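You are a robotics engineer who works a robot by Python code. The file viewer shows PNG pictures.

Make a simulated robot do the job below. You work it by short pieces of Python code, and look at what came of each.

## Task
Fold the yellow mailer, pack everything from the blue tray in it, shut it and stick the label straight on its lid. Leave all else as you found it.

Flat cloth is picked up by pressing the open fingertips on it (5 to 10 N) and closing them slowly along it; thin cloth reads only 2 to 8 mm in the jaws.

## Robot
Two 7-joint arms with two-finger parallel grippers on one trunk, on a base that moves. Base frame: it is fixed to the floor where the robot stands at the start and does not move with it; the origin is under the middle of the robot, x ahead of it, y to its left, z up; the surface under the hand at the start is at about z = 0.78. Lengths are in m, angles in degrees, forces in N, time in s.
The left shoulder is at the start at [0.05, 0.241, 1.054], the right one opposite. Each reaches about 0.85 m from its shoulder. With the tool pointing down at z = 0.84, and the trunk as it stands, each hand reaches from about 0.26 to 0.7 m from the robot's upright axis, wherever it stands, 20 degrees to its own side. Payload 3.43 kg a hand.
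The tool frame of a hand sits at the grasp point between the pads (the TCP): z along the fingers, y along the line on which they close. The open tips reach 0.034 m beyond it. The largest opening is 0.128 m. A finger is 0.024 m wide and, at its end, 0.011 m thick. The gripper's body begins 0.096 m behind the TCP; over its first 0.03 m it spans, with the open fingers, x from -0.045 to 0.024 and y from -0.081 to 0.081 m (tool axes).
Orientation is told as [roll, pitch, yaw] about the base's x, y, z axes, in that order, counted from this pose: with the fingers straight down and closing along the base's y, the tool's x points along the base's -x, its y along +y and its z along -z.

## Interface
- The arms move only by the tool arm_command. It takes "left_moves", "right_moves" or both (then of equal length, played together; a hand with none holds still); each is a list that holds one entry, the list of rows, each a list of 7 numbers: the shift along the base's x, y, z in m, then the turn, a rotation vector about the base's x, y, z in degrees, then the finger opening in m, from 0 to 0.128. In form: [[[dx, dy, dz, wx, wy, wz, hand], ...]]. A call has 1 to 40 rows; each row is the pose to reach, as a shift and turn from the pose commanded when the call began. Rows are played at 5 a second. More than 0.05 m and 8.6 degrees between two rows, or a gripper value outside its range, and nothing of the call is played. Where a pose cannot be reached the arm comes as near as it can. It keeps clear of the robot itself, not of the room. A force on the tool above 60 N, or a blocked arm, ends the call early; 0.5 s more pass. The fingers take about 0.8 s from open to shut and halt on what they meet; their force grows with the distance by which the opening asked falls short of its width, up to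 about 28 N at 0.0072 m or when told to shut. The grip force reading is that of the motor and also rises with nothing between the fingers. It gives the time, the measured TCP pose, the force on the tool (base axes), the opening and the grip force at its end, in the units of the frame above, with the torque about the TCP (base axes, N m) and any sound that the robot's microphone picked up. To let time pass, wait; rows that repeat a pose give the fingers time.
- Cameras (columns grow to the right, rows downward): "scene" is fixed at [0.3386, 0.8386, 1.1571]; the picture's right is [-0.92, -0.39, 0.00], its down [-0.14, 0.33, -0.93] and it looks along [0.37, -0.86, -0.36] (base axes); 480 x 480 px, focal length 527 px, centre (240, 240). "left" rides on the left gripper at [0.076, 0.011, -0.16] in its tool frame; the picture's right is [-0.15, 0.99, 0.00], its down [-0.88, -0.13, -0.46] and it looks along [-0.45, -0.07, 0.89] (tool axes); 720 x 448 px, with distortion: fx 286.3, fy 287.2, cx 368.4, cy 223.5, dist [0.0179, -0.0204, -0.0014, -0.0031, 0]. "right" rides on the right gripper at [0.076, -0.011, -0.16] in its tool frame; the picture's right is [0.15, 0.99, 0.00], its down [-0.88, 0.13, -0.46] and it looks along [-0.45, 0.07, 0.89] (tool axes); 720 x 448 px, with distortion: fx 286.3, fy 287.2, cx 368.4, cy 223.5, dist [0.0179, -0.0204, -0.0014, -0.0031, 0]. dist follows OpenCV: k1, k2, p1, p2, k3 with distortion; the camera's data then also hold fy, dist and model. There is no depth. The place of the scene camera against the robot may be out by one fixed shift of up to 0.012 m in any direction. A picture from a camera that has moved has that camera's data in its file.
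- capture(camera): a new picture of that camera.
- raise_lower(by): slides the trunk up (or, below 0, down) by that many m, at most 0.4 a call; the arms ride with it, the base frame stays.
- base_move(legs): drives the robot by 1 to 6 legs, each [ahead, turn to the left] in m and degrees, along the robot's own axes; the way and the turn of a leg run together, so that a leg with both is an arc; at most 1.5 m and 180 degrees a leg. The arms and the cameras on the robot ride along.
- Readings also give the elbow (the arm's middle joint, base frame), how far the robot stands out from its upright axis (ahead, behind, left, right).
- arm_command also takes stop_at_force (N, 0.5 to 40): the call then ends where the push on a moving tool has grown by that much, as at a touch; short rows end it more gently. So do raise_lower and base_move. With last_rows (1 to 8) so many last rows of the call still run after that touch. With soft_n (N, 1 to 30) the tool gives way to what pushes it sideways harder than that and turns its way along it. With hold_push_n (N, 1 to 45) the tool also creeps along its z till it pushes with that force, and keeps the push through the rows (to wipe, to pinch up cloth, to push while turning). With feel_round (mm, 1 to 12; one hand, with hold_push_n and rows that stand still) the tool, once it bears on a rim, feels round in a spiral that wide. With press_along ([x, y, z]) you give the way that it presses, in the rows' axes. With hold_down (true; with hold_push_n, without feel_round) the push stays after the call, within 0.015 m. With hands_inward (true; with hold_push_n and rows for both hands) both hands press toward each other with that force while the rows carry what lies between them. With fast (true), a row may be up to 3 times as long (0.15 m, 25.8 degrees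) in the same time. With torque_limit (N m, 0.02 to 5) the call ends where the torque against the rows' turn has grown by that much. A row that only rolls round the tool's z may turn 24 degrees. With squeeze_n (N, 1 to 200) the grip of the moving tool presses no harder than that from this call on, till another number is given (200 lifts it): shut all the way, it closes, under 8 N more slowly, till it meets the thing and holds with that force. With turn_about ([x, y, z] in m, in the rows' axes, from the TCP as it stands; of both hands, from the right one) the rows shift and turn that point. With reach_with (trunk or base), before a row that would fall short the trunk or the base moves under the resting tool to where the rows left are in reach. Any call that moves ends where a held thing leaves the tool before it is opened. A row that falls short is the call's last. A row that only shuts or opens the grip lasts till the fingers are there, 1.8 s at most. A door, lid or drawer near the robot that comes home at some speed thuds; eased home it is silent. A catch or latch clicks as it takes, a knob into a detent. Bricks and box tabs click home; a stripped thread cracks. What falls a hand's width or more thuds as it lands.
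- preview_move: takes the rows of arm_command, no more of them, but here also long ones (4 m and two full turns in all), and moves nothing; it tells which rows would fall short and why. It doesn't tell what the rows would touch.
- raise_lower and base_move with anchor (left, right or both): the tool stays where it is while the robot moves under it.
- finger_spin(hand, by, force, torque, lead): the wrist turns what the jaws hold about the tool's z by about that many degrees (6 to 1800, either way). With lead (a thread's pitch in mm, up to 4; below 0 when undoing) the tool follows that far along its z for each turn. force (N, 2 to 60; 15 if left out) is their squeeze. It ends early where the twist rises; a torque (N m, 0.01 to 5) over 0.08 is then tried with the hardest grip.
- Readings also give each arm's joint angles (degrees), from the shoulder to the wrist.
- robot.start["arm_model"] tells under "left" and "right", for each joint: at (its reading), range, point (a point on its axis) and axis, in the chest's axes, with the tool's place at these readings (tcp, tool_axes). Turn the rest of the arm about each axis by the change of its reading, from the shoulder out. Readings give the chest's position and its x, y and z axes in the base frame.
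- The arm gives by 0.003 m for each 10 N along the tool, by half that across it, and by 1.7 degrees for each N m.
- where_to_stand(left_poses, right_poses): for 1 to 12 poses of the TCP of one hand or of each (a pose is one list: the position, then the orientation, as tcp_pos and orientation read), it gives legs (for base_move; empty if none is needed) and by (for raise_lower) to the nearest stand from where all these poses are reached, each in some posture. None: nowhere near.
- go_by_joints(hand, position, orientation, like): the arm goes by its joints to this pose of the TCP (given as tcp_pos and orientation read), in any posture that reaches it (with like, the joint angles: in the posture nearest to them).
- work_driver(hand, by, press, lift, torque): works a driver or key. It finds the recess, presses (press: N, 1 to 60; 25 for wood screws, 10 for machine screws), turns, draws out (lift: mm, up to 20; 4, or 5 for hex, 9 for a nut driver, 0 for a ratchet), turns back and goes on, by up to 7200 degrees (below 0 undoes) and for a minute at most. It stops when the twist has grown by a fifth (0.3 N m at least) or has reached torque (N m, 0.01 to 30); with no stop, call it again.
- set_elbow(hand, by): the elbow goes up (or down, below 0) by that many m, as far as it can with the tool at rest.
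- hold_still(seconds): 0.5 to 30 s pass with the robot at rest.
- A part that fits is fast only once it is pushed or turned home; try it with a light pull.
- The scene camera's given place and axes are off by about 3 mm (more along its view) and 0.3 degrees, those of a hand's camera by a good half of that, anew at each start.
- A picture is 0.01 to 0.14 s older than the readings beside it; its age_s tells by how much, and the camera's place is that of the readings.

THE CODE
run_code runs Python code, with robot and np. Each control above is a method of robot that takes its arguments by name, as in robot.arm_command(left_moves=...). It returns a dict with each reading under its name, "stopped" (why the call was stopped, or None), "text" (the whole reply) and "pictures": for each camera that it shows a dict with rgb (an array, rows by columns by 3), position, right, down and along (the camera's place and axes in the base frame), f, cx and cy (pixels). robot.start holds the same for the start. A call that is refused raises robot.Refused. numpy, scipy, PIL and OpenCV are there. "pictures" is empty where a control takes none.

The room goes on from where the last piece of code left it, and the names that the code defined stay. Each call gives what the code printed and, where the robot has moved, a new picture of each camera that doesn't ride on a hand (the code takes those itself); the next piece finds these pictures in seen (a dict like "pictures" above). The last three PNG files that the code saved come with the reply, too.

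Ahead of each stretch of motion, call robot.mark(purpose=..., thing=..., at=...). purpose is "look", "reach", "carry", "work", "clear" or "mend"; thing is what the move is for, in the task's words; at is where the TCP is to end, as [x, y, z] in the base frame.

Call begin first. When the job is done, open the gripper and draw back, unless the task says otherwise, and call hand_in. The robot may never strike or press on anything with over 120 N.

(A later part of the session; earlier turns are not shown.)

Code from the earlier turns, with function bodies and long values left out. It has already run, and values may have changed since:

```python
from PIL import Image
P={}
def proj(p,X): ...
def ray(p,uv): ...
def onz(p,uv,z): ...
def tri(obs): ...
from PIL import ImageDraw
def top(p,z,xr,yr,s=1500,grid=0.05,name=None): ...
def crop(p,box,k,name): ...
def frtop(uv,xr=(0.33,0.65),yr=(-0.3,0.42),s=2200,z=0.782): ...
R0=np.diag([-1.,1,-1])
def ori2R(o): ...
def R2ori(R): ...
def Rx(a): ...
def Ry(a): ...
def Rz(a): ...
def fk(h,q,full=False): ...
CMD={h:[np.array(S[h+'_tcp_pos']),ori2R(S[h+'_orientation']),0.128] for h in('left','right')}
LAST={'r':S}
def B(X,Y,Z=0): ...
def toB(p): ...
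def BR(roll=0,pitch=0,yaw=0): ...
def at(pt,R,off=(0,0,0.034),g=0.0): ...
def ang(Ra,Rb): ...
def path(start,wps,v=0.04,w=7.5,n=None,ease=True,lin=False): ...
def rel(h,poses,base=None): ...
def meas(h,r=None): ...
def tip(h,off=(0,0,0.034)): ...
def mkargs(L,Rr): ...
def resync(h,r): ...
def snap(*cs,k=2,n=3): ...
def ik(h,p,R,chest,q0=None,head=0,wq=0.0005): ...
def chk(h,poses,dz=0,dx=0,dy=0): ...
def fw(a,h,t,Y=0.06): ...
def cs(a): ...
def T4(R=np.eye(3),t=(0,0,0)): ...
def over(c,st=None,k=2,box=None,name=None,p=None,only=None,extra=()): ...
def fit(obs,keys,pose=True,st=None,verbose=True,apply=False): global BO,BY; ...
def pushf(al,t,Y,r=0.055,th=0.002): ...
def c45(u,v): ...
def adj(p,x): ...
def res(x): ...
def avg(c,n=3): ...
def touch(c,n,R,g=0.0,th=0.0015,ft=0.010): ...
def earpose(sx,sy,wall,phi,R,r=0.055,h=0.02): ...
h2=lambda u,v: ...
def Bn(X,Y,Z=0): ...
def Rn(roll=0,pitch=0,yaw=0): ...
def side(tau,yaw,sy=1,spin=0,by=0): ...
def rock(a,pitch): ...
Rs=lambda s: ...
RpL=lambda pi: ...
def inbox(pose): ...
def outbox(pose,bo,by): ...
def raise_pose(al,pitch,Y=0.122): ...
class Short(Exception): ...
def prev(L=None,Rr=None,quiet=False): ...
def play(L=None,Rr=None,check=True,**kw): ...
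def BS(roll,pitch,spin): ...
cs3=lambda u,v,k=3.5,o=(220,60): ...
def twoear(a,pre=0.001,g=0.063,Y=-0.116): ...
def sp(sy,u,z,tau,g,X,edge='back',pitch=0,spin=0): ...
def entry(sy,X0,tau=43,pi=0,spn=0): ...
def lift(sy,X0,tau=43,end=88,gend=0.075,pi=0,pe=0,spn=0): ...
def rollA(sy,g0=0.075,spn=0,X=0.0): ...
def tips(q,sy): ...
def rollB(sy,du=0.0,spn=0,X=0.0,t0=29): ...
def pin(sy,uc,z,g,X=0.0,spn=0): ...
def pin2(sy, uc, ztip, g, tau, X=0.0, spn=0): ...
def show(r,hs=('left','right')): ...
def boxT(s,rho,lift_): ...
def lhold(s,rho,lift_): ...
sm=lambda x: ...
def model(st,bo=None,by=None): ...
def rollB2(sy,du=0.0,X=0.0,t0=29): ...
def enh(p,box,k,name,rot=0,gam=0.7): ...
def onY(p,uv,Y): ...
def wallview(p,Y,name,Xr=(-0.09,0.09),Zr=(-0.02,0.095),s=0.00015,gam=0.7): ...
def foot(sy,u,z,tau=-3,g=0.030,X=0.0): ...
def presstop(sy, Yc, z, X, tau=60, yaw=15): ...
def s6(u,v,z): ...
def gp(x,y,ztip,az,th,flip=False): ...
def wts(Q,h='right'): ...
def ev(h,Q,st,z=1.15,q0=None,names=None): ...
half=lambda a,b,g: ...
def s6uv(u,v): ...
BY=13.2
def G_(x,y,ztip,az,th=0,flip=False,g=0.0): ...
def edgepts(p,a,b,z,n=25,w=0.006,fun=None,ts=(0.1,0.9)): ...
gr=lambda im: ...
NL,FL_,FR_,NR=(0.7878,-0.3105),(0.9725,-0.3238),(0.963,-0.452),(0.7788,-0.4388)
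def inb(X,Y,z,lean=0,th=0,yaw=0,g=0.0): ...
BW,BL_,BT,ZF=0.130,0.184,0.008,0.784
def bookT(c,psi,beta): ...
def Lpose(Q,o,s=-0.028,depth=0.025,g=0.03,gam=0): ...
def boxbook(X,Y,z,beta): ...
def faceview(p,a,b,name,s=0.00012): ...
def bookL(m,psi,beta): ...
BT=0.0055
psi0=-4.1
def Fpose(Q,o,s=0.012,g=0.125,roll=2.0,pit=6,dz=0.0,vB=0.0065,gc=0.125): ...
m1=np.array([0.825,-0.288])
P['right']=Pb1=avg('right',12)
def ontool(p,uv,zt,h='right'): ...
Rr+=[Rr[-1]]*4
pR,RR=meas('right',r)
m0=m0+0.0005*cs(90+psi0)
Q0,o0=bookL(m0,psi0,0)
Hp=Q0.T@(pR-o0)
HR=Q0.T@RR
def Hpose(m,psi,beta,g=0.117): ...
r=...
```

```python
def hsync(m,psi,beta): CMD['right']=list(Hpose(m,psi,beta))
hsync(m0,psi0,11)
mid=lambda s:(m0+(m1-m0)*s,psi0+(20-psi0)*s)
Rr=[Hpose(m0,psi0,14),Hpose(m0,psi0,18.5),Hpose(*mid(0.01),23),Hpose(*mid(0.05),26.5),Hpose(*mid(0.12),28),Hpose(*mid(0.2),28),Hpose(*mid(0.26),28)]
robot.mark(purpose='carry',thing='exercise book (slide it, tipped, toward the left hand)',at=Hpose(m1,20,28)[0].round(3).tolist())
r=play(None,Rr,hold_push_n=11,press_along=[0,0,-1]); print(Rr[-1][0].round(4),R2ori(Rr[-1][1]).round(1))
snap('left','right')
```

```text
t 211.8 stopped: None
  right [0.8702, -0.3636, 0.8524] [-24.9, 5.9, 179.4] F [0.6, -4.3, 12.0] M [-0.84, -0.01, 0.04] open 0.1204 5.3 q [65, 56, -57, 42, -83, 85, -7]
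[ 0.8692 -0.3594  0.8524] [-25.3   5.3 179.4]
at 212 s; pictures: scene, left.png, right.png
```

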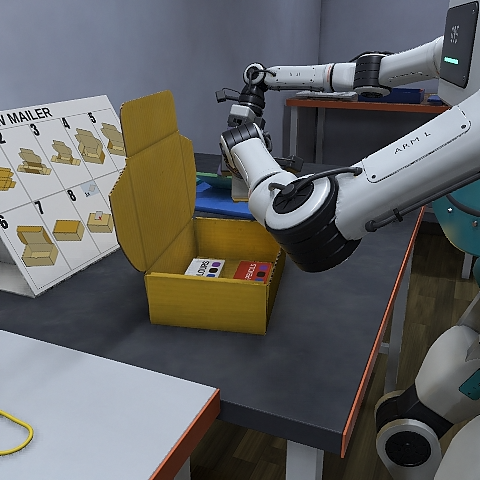

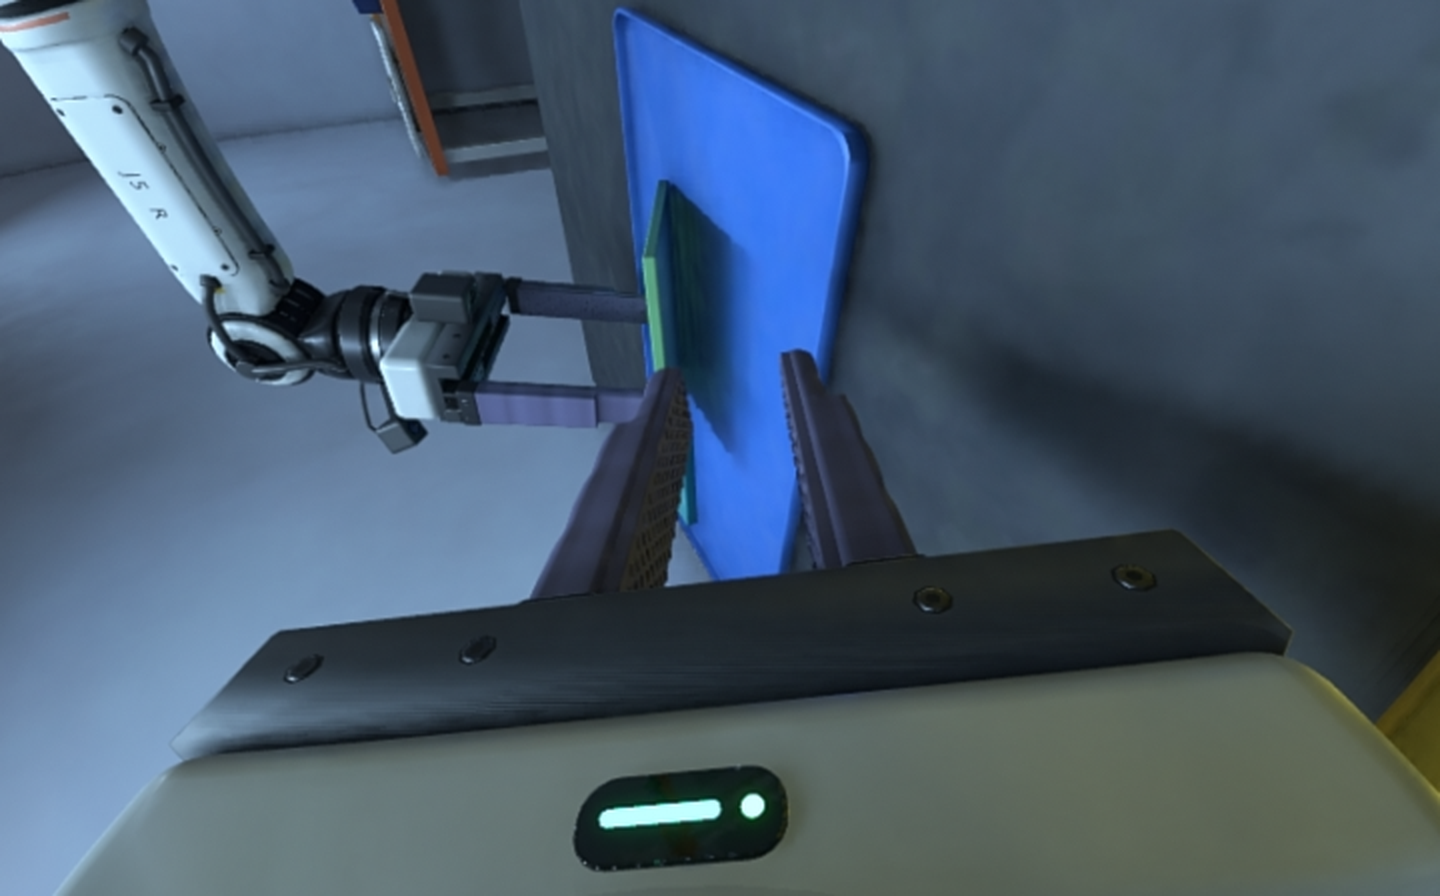

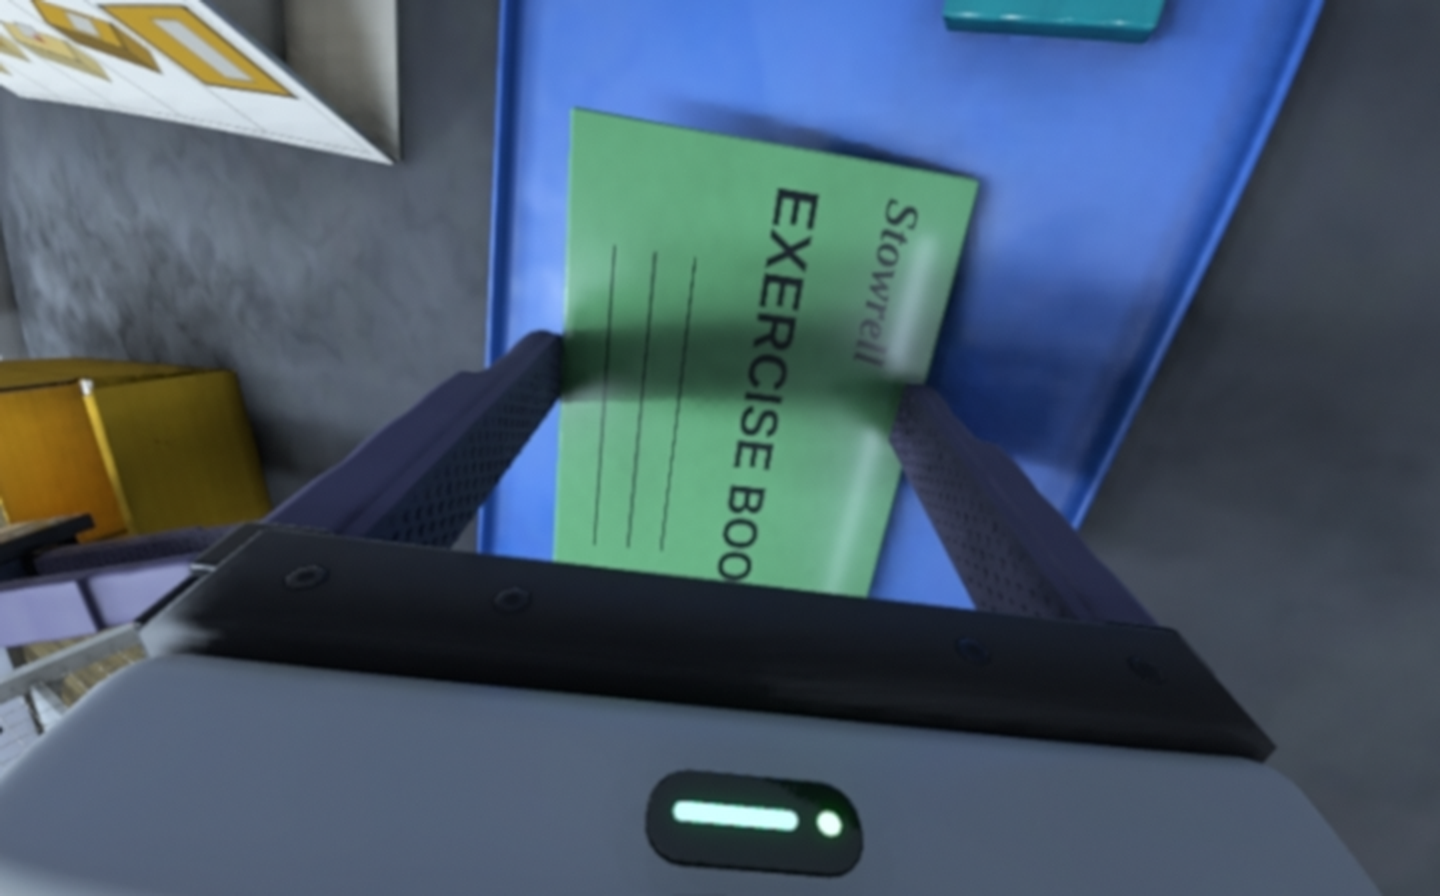

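```python
hsync(*mid(0.26),28)
Rr=[Hpose(*mid(s),28) for s in(0.31,0.41,0.52,0.63,0.74,0.85,0.95,1.0,1.0)]
r=play(None,Rr,hold_push_n=11,press_along=[0,0,-1])
pR,RR=meas('right',r); Qb=RR@HR.T; ob=pR-Qb@Hp; print(ob.round(4),R2ori(Qb@R0).round(1))
snap('left','right')
def drawbook(c,Q,o,name):
    p=P[c]; im=Image.fromarray(p['rgb']).resize((p['rgb'].shape[1]*2,p['rgb'].shape[0]*2),Image.LANCZOS); d=ImageDraw.Draw(im)
    for z in(0,BT):
        C=[o+Q@[x,y,z] for x,y in((-0.092,0),(0.092,0),(0.092,BW),(-0.092,BW),(-0.092,0))]
        for a,b in zip(C[:-1],C[1:]): d.line([tuple(u) for u in (proj(p,a+(b-a)*np.linspace(0,1,10)[:,None])+0.5)*2],fill=(255,0,0))
    im.save(name)
drawbook('left',Qb,ob,'left.png')
```

```text
t 214.0 stopped: None
  right [0.8225, -0.245, 0.8526] [-25.1, 6.1, -162.7] F [0.7, -4.3, 11.7] M [-0.79, -0.2, 0.11] open 0.1203 5.4 q [60, 57, -58, 68, -82, 84, -1]
[ 0.8276 -0.2917  0.7858] [27.7 -0.7 20. ]
at 214 s; pictures: scene, right.png, left.png
```

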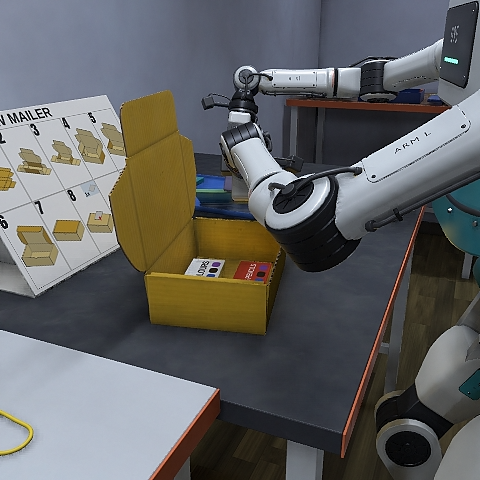

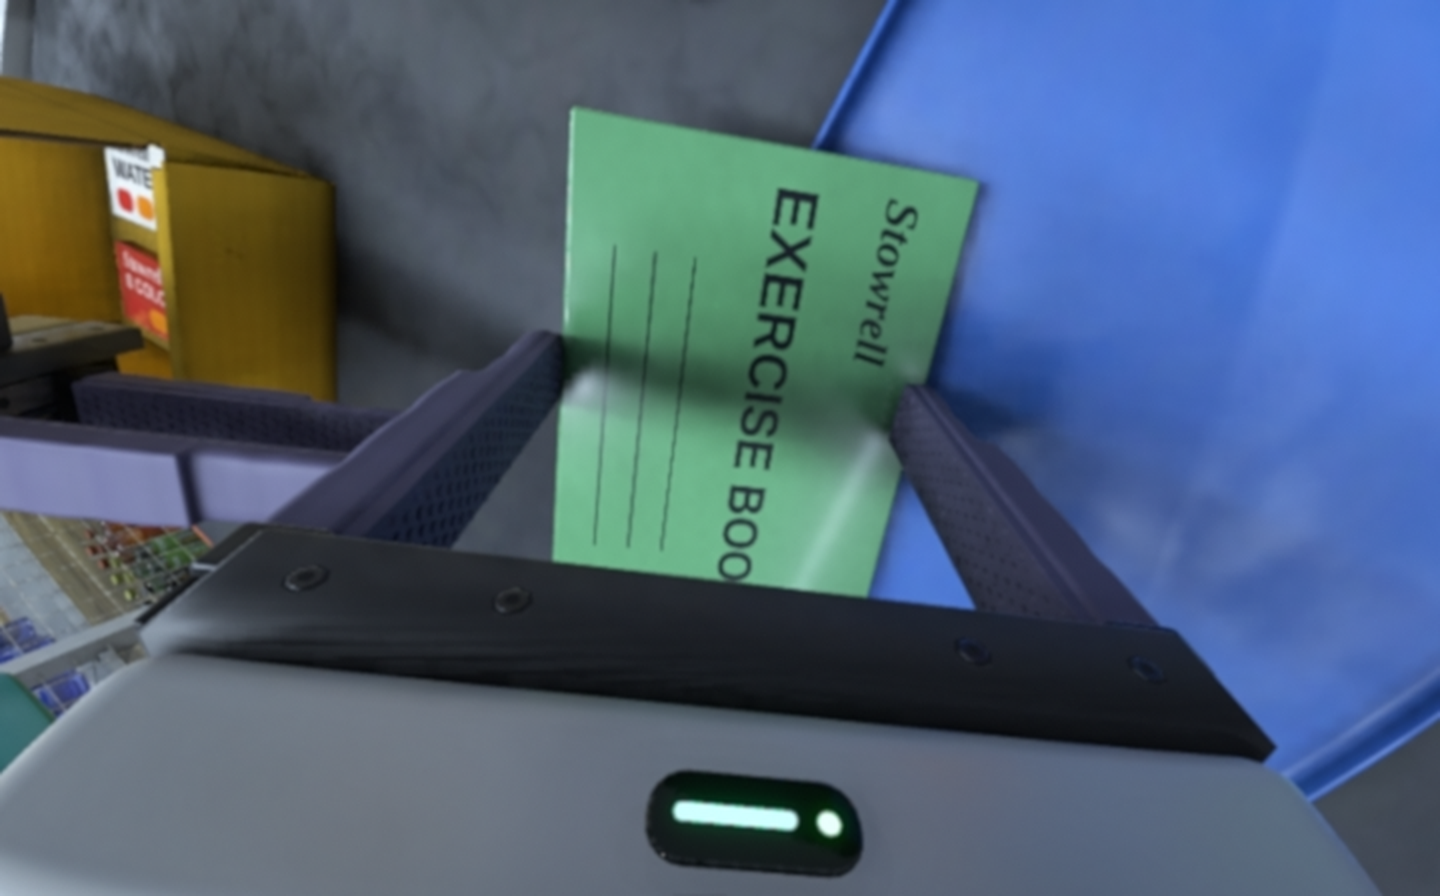

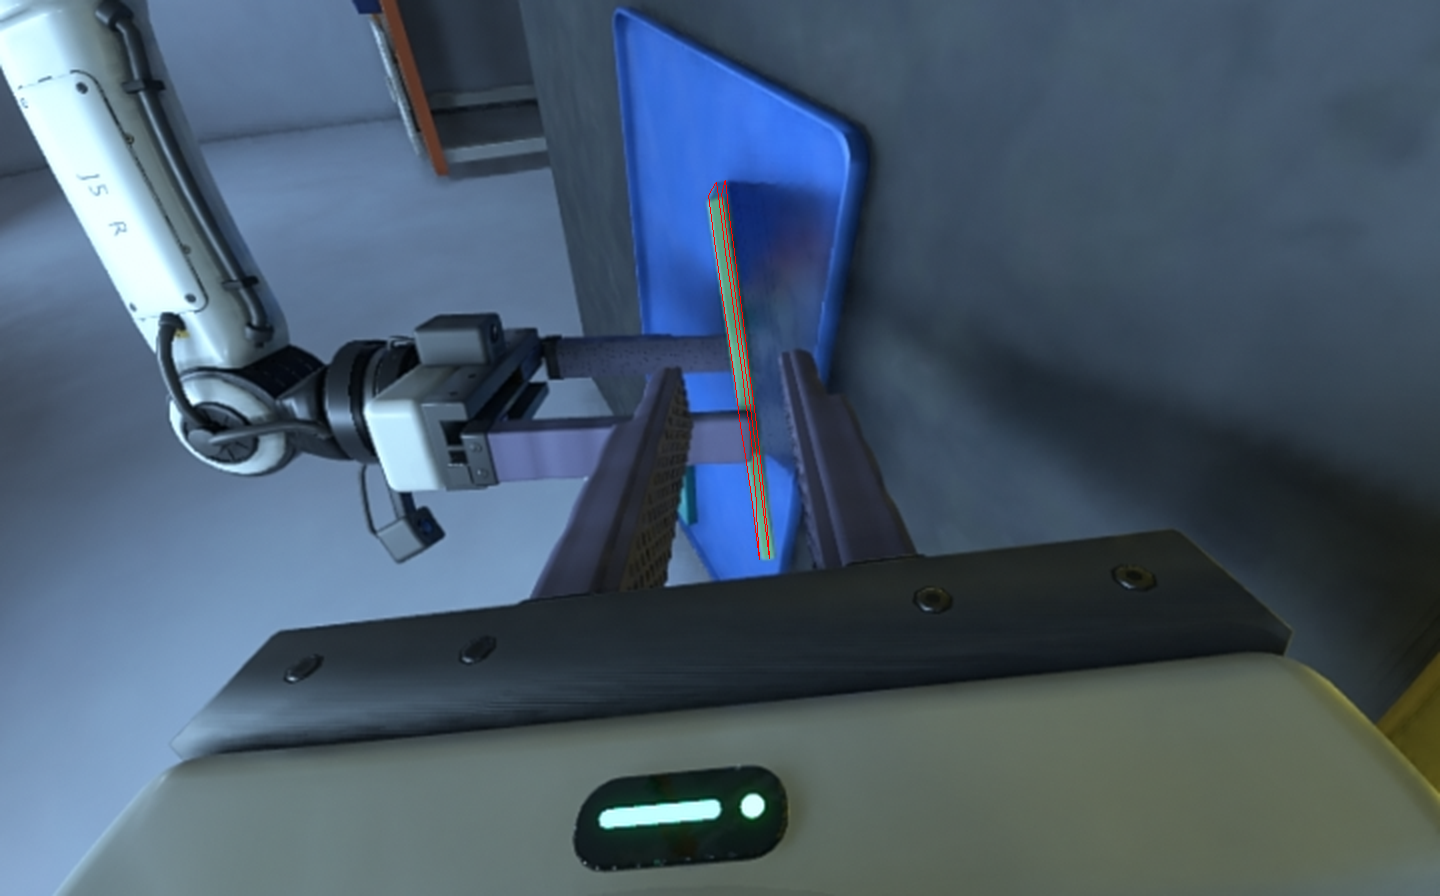

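```python
Qb=Rz(20.0)@Rx(27.7); SB=-0.026
g=Lpose(Qb,ob,s=SB,depth=0.025,g=0.034)
L=path(CMD['left'],[Lpose(Qb,ob,s=SB,depth=-0.01,g=0.034),g],v=0.025)+[(g[0],g[1],0.0)]
robot.mark(purpose='reach',thing='exercise book (pinch its raised edge)',at=g[0].round(3).tolist())
r=play(L,squeeze_n=200); show(r,['right'])
def bb(X,Y,z,ps,be): return Rz(BY+ps)@Rx(be),B(X,Y,z)
LP=lambda *a:Lpose(*bb(*a),s=SB,depth=0.025,g=0.0)
Wb=[(0.052,-0.447,0.035,8,29),(0.005,-0.33,0.078,27,35),(0.005,-0.17,0.105,62,48),(0.040,-0.03,0.105,87,61),(0.054,0,0.085,90,64),(0.066,0,0.042,90,64)]
Lc=path(CMD['left'],[LP(*Wb[0])+(0.022,)]+[LP(*w) for w in Wb[1:-1]]+[LP(*Wb[-1])+(0.03,)],w=7.5)
Hl=Lpose(np.eye(3),np.zeros(3),s=SB,depth=0.025)
for q in Lc:
    Q=q[1]@Hl[1].T; o=q[0]-Q@Hl[0]; C=np.array([toB(o+Q@[x,y,0]) for x in np.linspace(-0.092,0.092,9) for y in np.linspace(0,BW,7)])
    lid=min([0.08+0.087*c[2]-c[0] for c in C if c[1]>-0.19] or [9]); wall=min([c[2]-0.079 for c in C if -0.135<c[1]<-0.108 or (c[0]<-0.075 and abs(c[1])<0.13)] or [9])
    print(toB(o).round(3),'lid %.3f wall %.3f'%(lid,wall))
print(prev(Lc)); snap('left')
```

```text
t 216.8 stopped: None
  left [0.7606, -0.1851, 0.856] [-61.7, 0.0, 20.0] F [-3.8, 2.6, 0.0] M [0.3, 0.06, 0.08] open 0.0072 28.2 q [55, -12, -71, 57, -101, 34, -127]
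  ! left off the aim by [-0.0009  0.001   0.0032] 0.6
t 216.8 stopped: None
  right [0.8216, -0.2455, 0.8527] [-25.7, 5.9, -162.8] F [2.4, -3.9, 11.3] M [-0.46, -0.08, 0.04] open 0.1203 4.7 q [60, 57, -57, 68, -81, 85, -2]
[ 0.057 -0.458  0.013] lid 9.000 wall 9.000
[ 0.053 -0.45   0.031] lid 9.000 wall 9.000
[ 0.048 -0.429  0.046] lid 9.000 wall 9.000
[ 0.03  -0.394  0.059] lid 9.000 wall 9.000
[ 0.011 -0.354  0.071] lid 9.000 wall 9.000
[ 0.005 -0.321  0.08 ] lid 0.059 wall 9.000
[ 0.004 -0.291  0.087] lid 0.052 wall 9.000
[ 0.003 -0.262  0.093] lid 0.029 wall 0.097
[ 0.002 -0.232  0.098] lid 0.026 wall 0.062
[ 0.003 -0.201  0.102] lid 0.034 wall 0.022
[ 0.005 -0.169  0.105] lid 0.041 wall 0.026
[ 0.01  -0.135  0.106] lid 0.046 wall 0.027
[ 0.019 -0.099  0.107] lid 0.046 wall 0.028
[ 0.03  -0.063  0.107] lid 0.045 wall 0.028
[ 0.041 -0.027  0.105] lid 0.044 wall 0.026
[0.055 0.    0.084] lid 0.033 wall 9.000
[0.064 0.    0.058] lid 0.021 wall 9.000
[0.066 0.    0.042] lid 0.018 wall 9.000
18 rows: every row is in reach
True
at 217 s; pictures: scene, left.png
```

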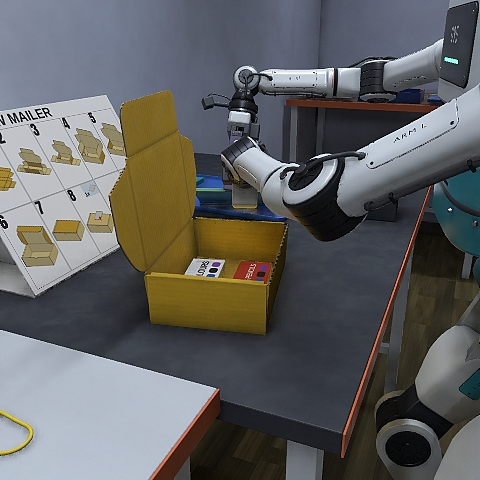

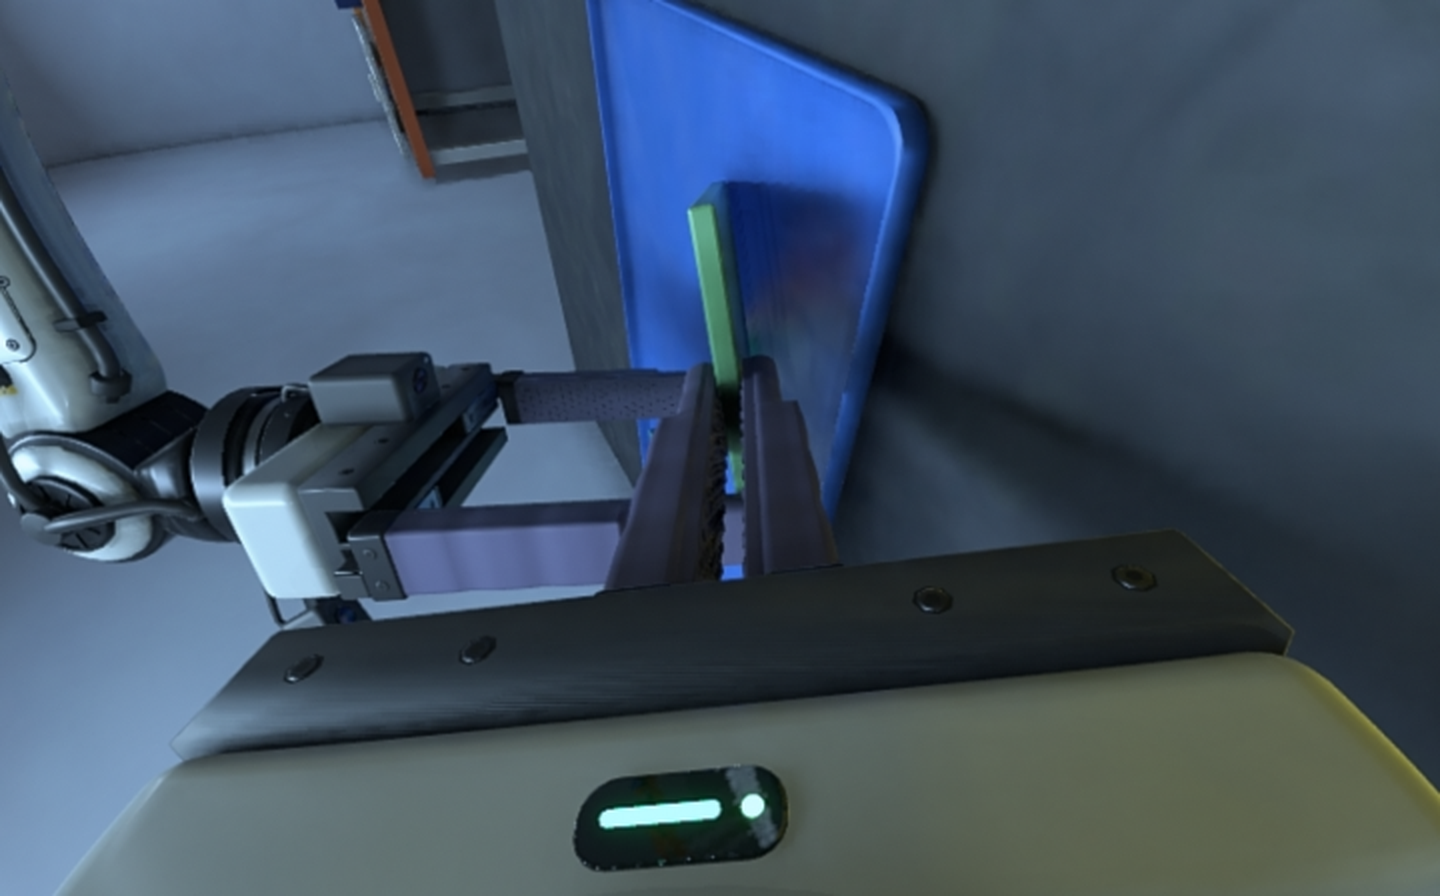

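```python
pR,RR=meas('right',r); CMD['right']=[pR+[0,0.002,-0.005],RR,0.117]
zt=RR[:,2]; s0=(pR-0.001*zt,RR,0.128)
T0=G_(1.018,-0.4135,0.818,1,38,True,0.072)
Rr=[s0]+path(s0,[(pR-0.03*zt,RR,0.128,0.025),(pR-0.065*zt+[0.03,-0.02,0],Rz(-4)@Ry(-8)@RR,0.11),G_(0.985,-0.40,0.86,3,34,True,0.075),T0],w=8)
L=[tuple(CMD['left'])]*3+Lc
Rr=Rr+[Rr[-1]]*(len(L)-len(Rr)); L+=[L[-1]]*(len(Rr)-len(L))
robot.mark(purpose='carry',thing='exercise book into the yellow mailer',at=L[-1][0].round(3).tolist())
r=play(L,Rr,squeeze_n=200); resync('right',r)
snap('left','right'); P['scene']=avg('scene',4); over('scene'); over('left'); Pg1=P['right']
```

```text
t 221.6 stopped: None
  left [0.6793, 0.1197, 0.9527] [-25.8, 0.3, 103.4] F [0.0, 0.1, -1.4] M [-0.05, 0.07, 0.01] open 0.0072 27.9 q [87, 16, -84, 109, -117, 97, 1]
  right [0.9945, -0.4125, 0.8427] [-1.1, 37.4, -179.4] F [0.3, -0.5, -0.4] M [0.01, 0.02, 0.03] open 0.0718 0.1 q [62, 54, -58, 48, -107, 47, 1]
  ! right off the aim by [-0.0026  0.0014 -0.0021] 1.1
at 222 s; pictures: scene, right.png, scene.png, left.png
```

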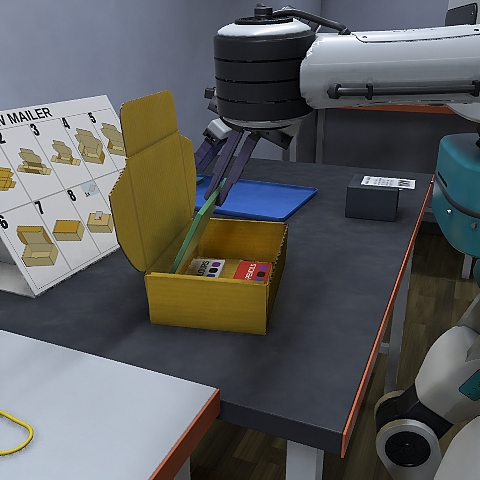

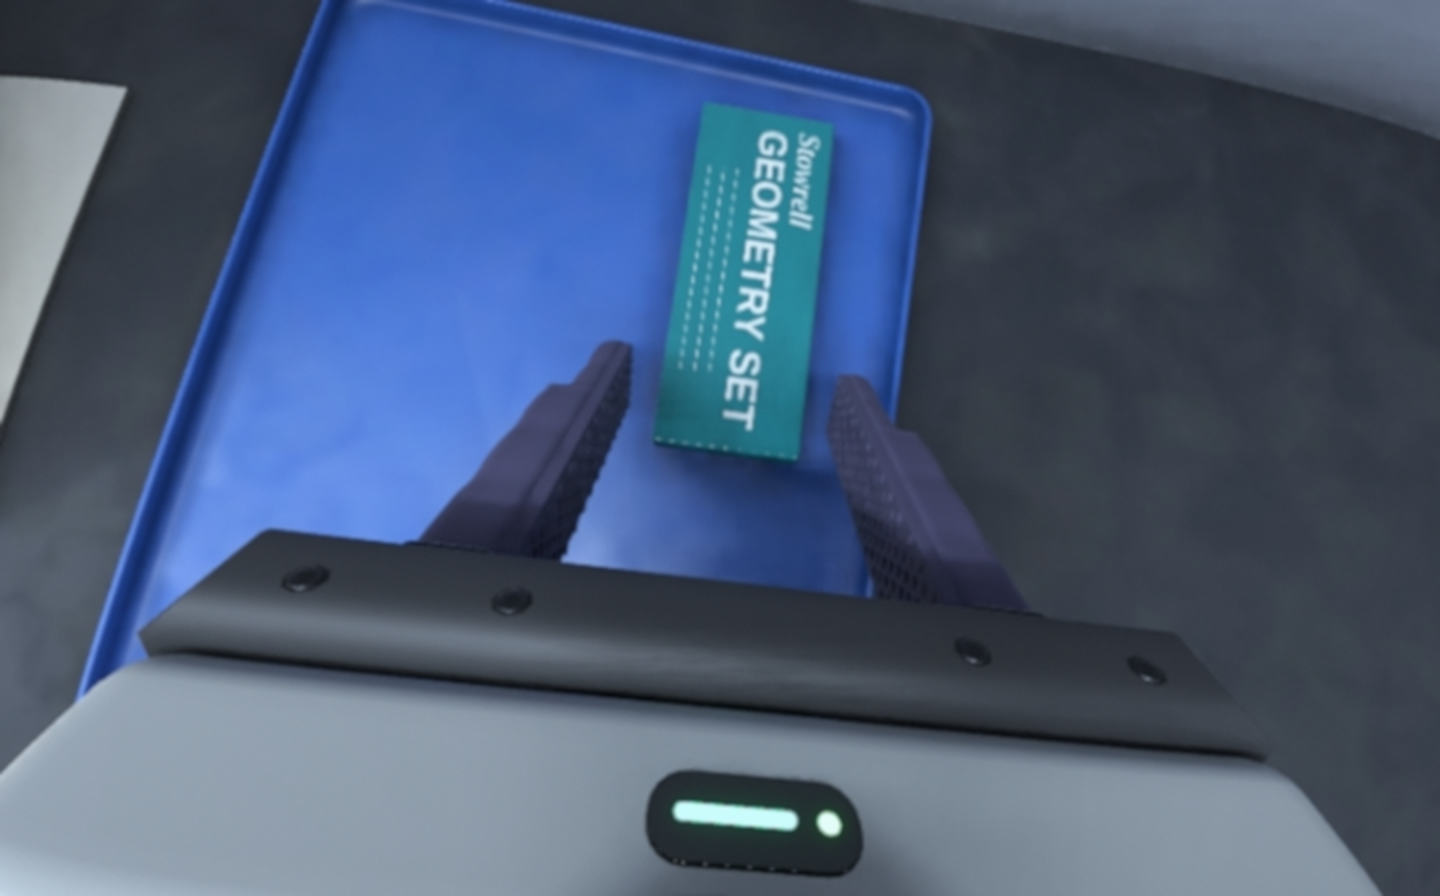

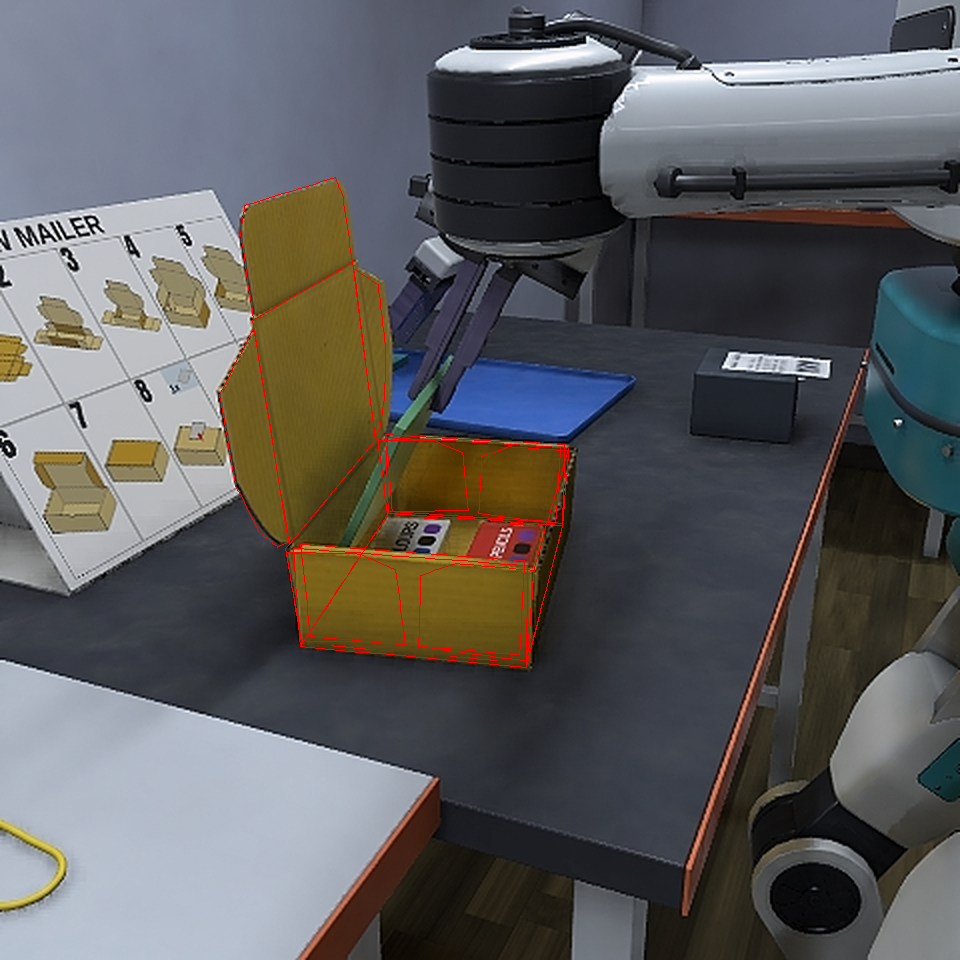

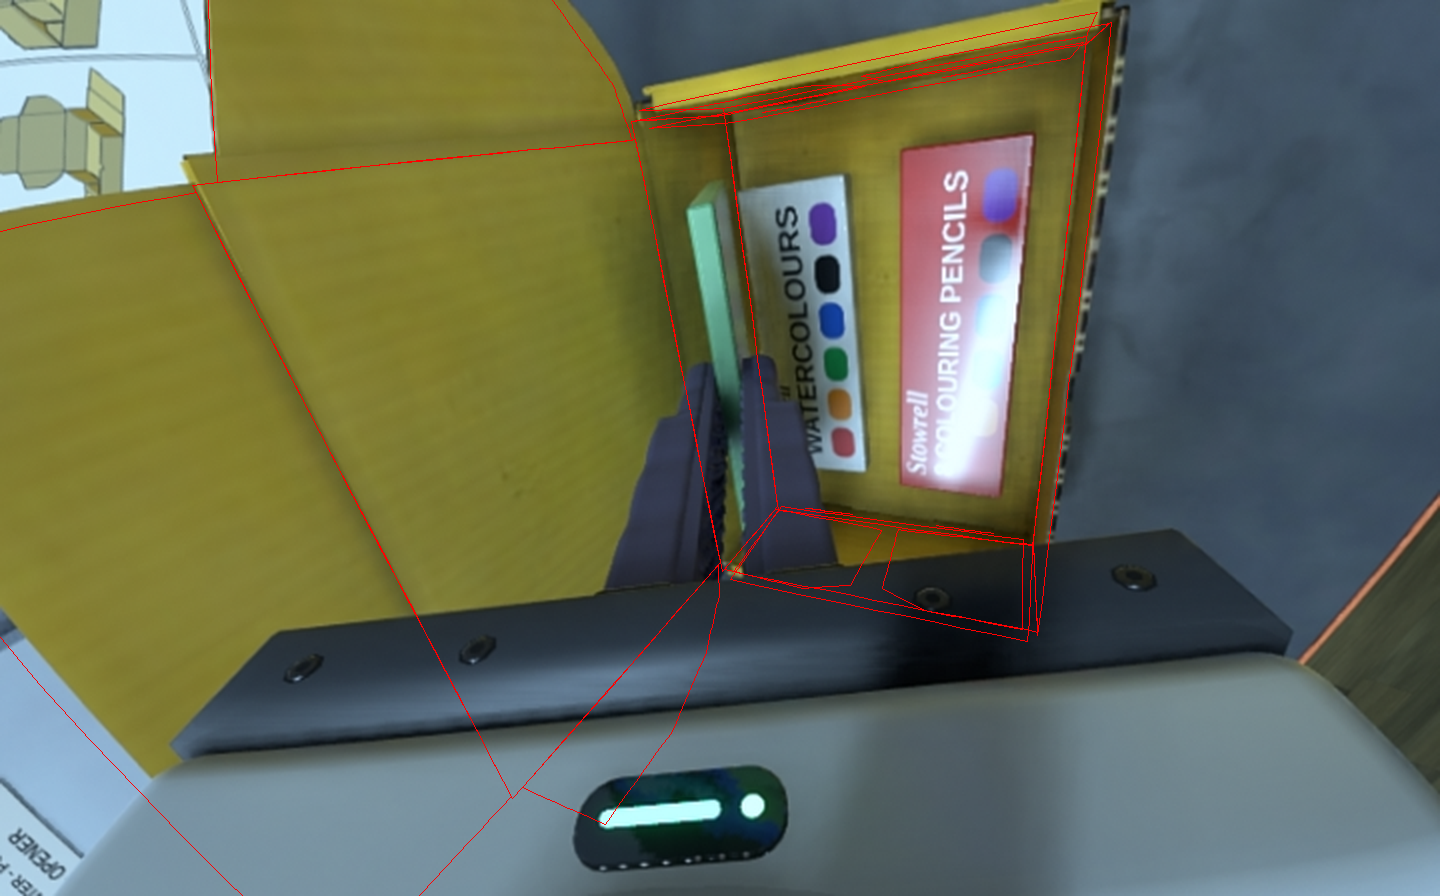

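```python
pl,ps=P['left'],P['scene']
obs=[(pl,'oR',2,(646,90)),(pl,'b',3,(637,105)),(pl,'f',3,(1122,10)),(pl,'f',(2,3),(1052,530)),(pl,'b',0,(731,115)),(pl,'b',1,(780,509)),(pl,'f',1,(1034,541)),(ps,'oL',0,(531,668)),(ps,'oL',1,(300,645)),(ps,'oL',3,(534,570))]
a,bo,by=fit(obs,['f','b'],apply=True)
print('white',[toB(onz(pl,h2(*q),0.7955)).round(4) for q in((739,194),(845,175),(865,471),(816,466))])
print('red',[toB(onz(pl,h2(*q),0.7945)).round(4) for q in((902,150),(1033,134),(999,496),(901,482))])
pL,RL=meas('left',r); Q=RL@Hl[1].T; o=pL-Q@Hl[0]; print('book low edge',toB(o).round(4))
print('teal',[onz(Pg1,h2(*q),0.796).round(4) for q in((704,102),(833,121),(798,460),(654,440))], tip('right').round(4))
```

```text
{'f': np.float64(88.3), 'b': np.float64(85.0)} [0.6649 0.1396 0.782 ] 12.57 res [  0.   7.   1.   4.   0.   2.  -0.  -0. -10.  -1.  -7.   3.  -2.  -2.
  -2.   4.  -1.  -3.  -5.]
white [array([ 0.0766, -0.0807,  0.0135]), array([ 0.0192, -0.0837,  0.0135]), array([0.0151, 0.0796, 0.0135]), array([0.0464, 0.0799, 0.0135])]
red [array([-0.0075, -0.091 ,  0.0125]), array([-0.061 , -0.0904,  0.0125]), array([-0.0598,  0.0869,  0.0125]), array([-0.0062,  0.0851,  0.0125])]
book low edge [0.0674 0.0036 0.0442]
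teal [array([ 1.148 , -0.3798,  0.796 ]), array([ 1.1505, -0.4365,  0.796 ]), array([ 0.9993, -0.4395,  0.796 ]), array([ 0.9984, -0.3828,  0.796 ])] [ 1.0151 -0.4116  0.8157]
at 222 s; pictures: none, as the robot has not moved
```

```python
resync('left',r)
L=path(CMD['left'],[LP(0.069,0.001,0.0152,90,64)],v=0.012); q=L[-1]; L+=[(q[0],q[1],0.024)]
def under(beta,fi,depth,g,Xl):
    C=np.array([Xl-0.13*cs(beta)[0],0.0135+0.13*cs(beta)[1]])+depth*np.array([cs(fi)[0],-cs(fi)[1]])
    R=Lpose(*bb(0,0,0,90,fi))[1]
    return at(B(C[0],SB+0.001,C[1]),R,(0,g/2,0.034),g)
W=[under(52,65,0.024,0.034,0.070),under(40,67,0.022,0.044,0.072),under(28,70,0.019,0.054,0.074),under(17,73,0.015,0.064,0.076),under(8,76,0.011,0.070,0.077)]
L+=path(L[-1],W,v=0.018)
T1=G_(1.036,-0.413,0.7925,1,38,True,0.072)
Rr=path(CMD['right'],[T1],v=0.012); Rr+=[Rr[-1]]*(4-len(Rr)) if len(Rr)<4 else []
Rr+=[(T1[0],T1[1],0.0)]*(len(L)-len(Rr))
robot.mark(purpose='carry',thing='exercise book (lay it flat in the mailer)',at=L[-1][0].round(3).tolist())
r=play(L,Rr)
snap('left','right','scene')
```

```text
t 225.6 stopped: None
  left [0.6489, 0.1095, 0.8435] [-14.1, -0.2, 102.4] F [-0.2, 0.3, -0.5] M [-0.04, 0.02, 0.02] open 0.0698 0.6 q [76, 16, -90, 104, -118, 90, -1]
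  right [1.017, -0.4121, 0.8186] [0.0, 38.5, -178.8] F [-0.3, 0.0, 1.2] M [0.01, -0.11, -0.03] open 0.0571 27.9 q [63, 46, -58, 34, -106, 43, -8]
at 226 s; pictures: scene, left.png, right.png, scene.png
```

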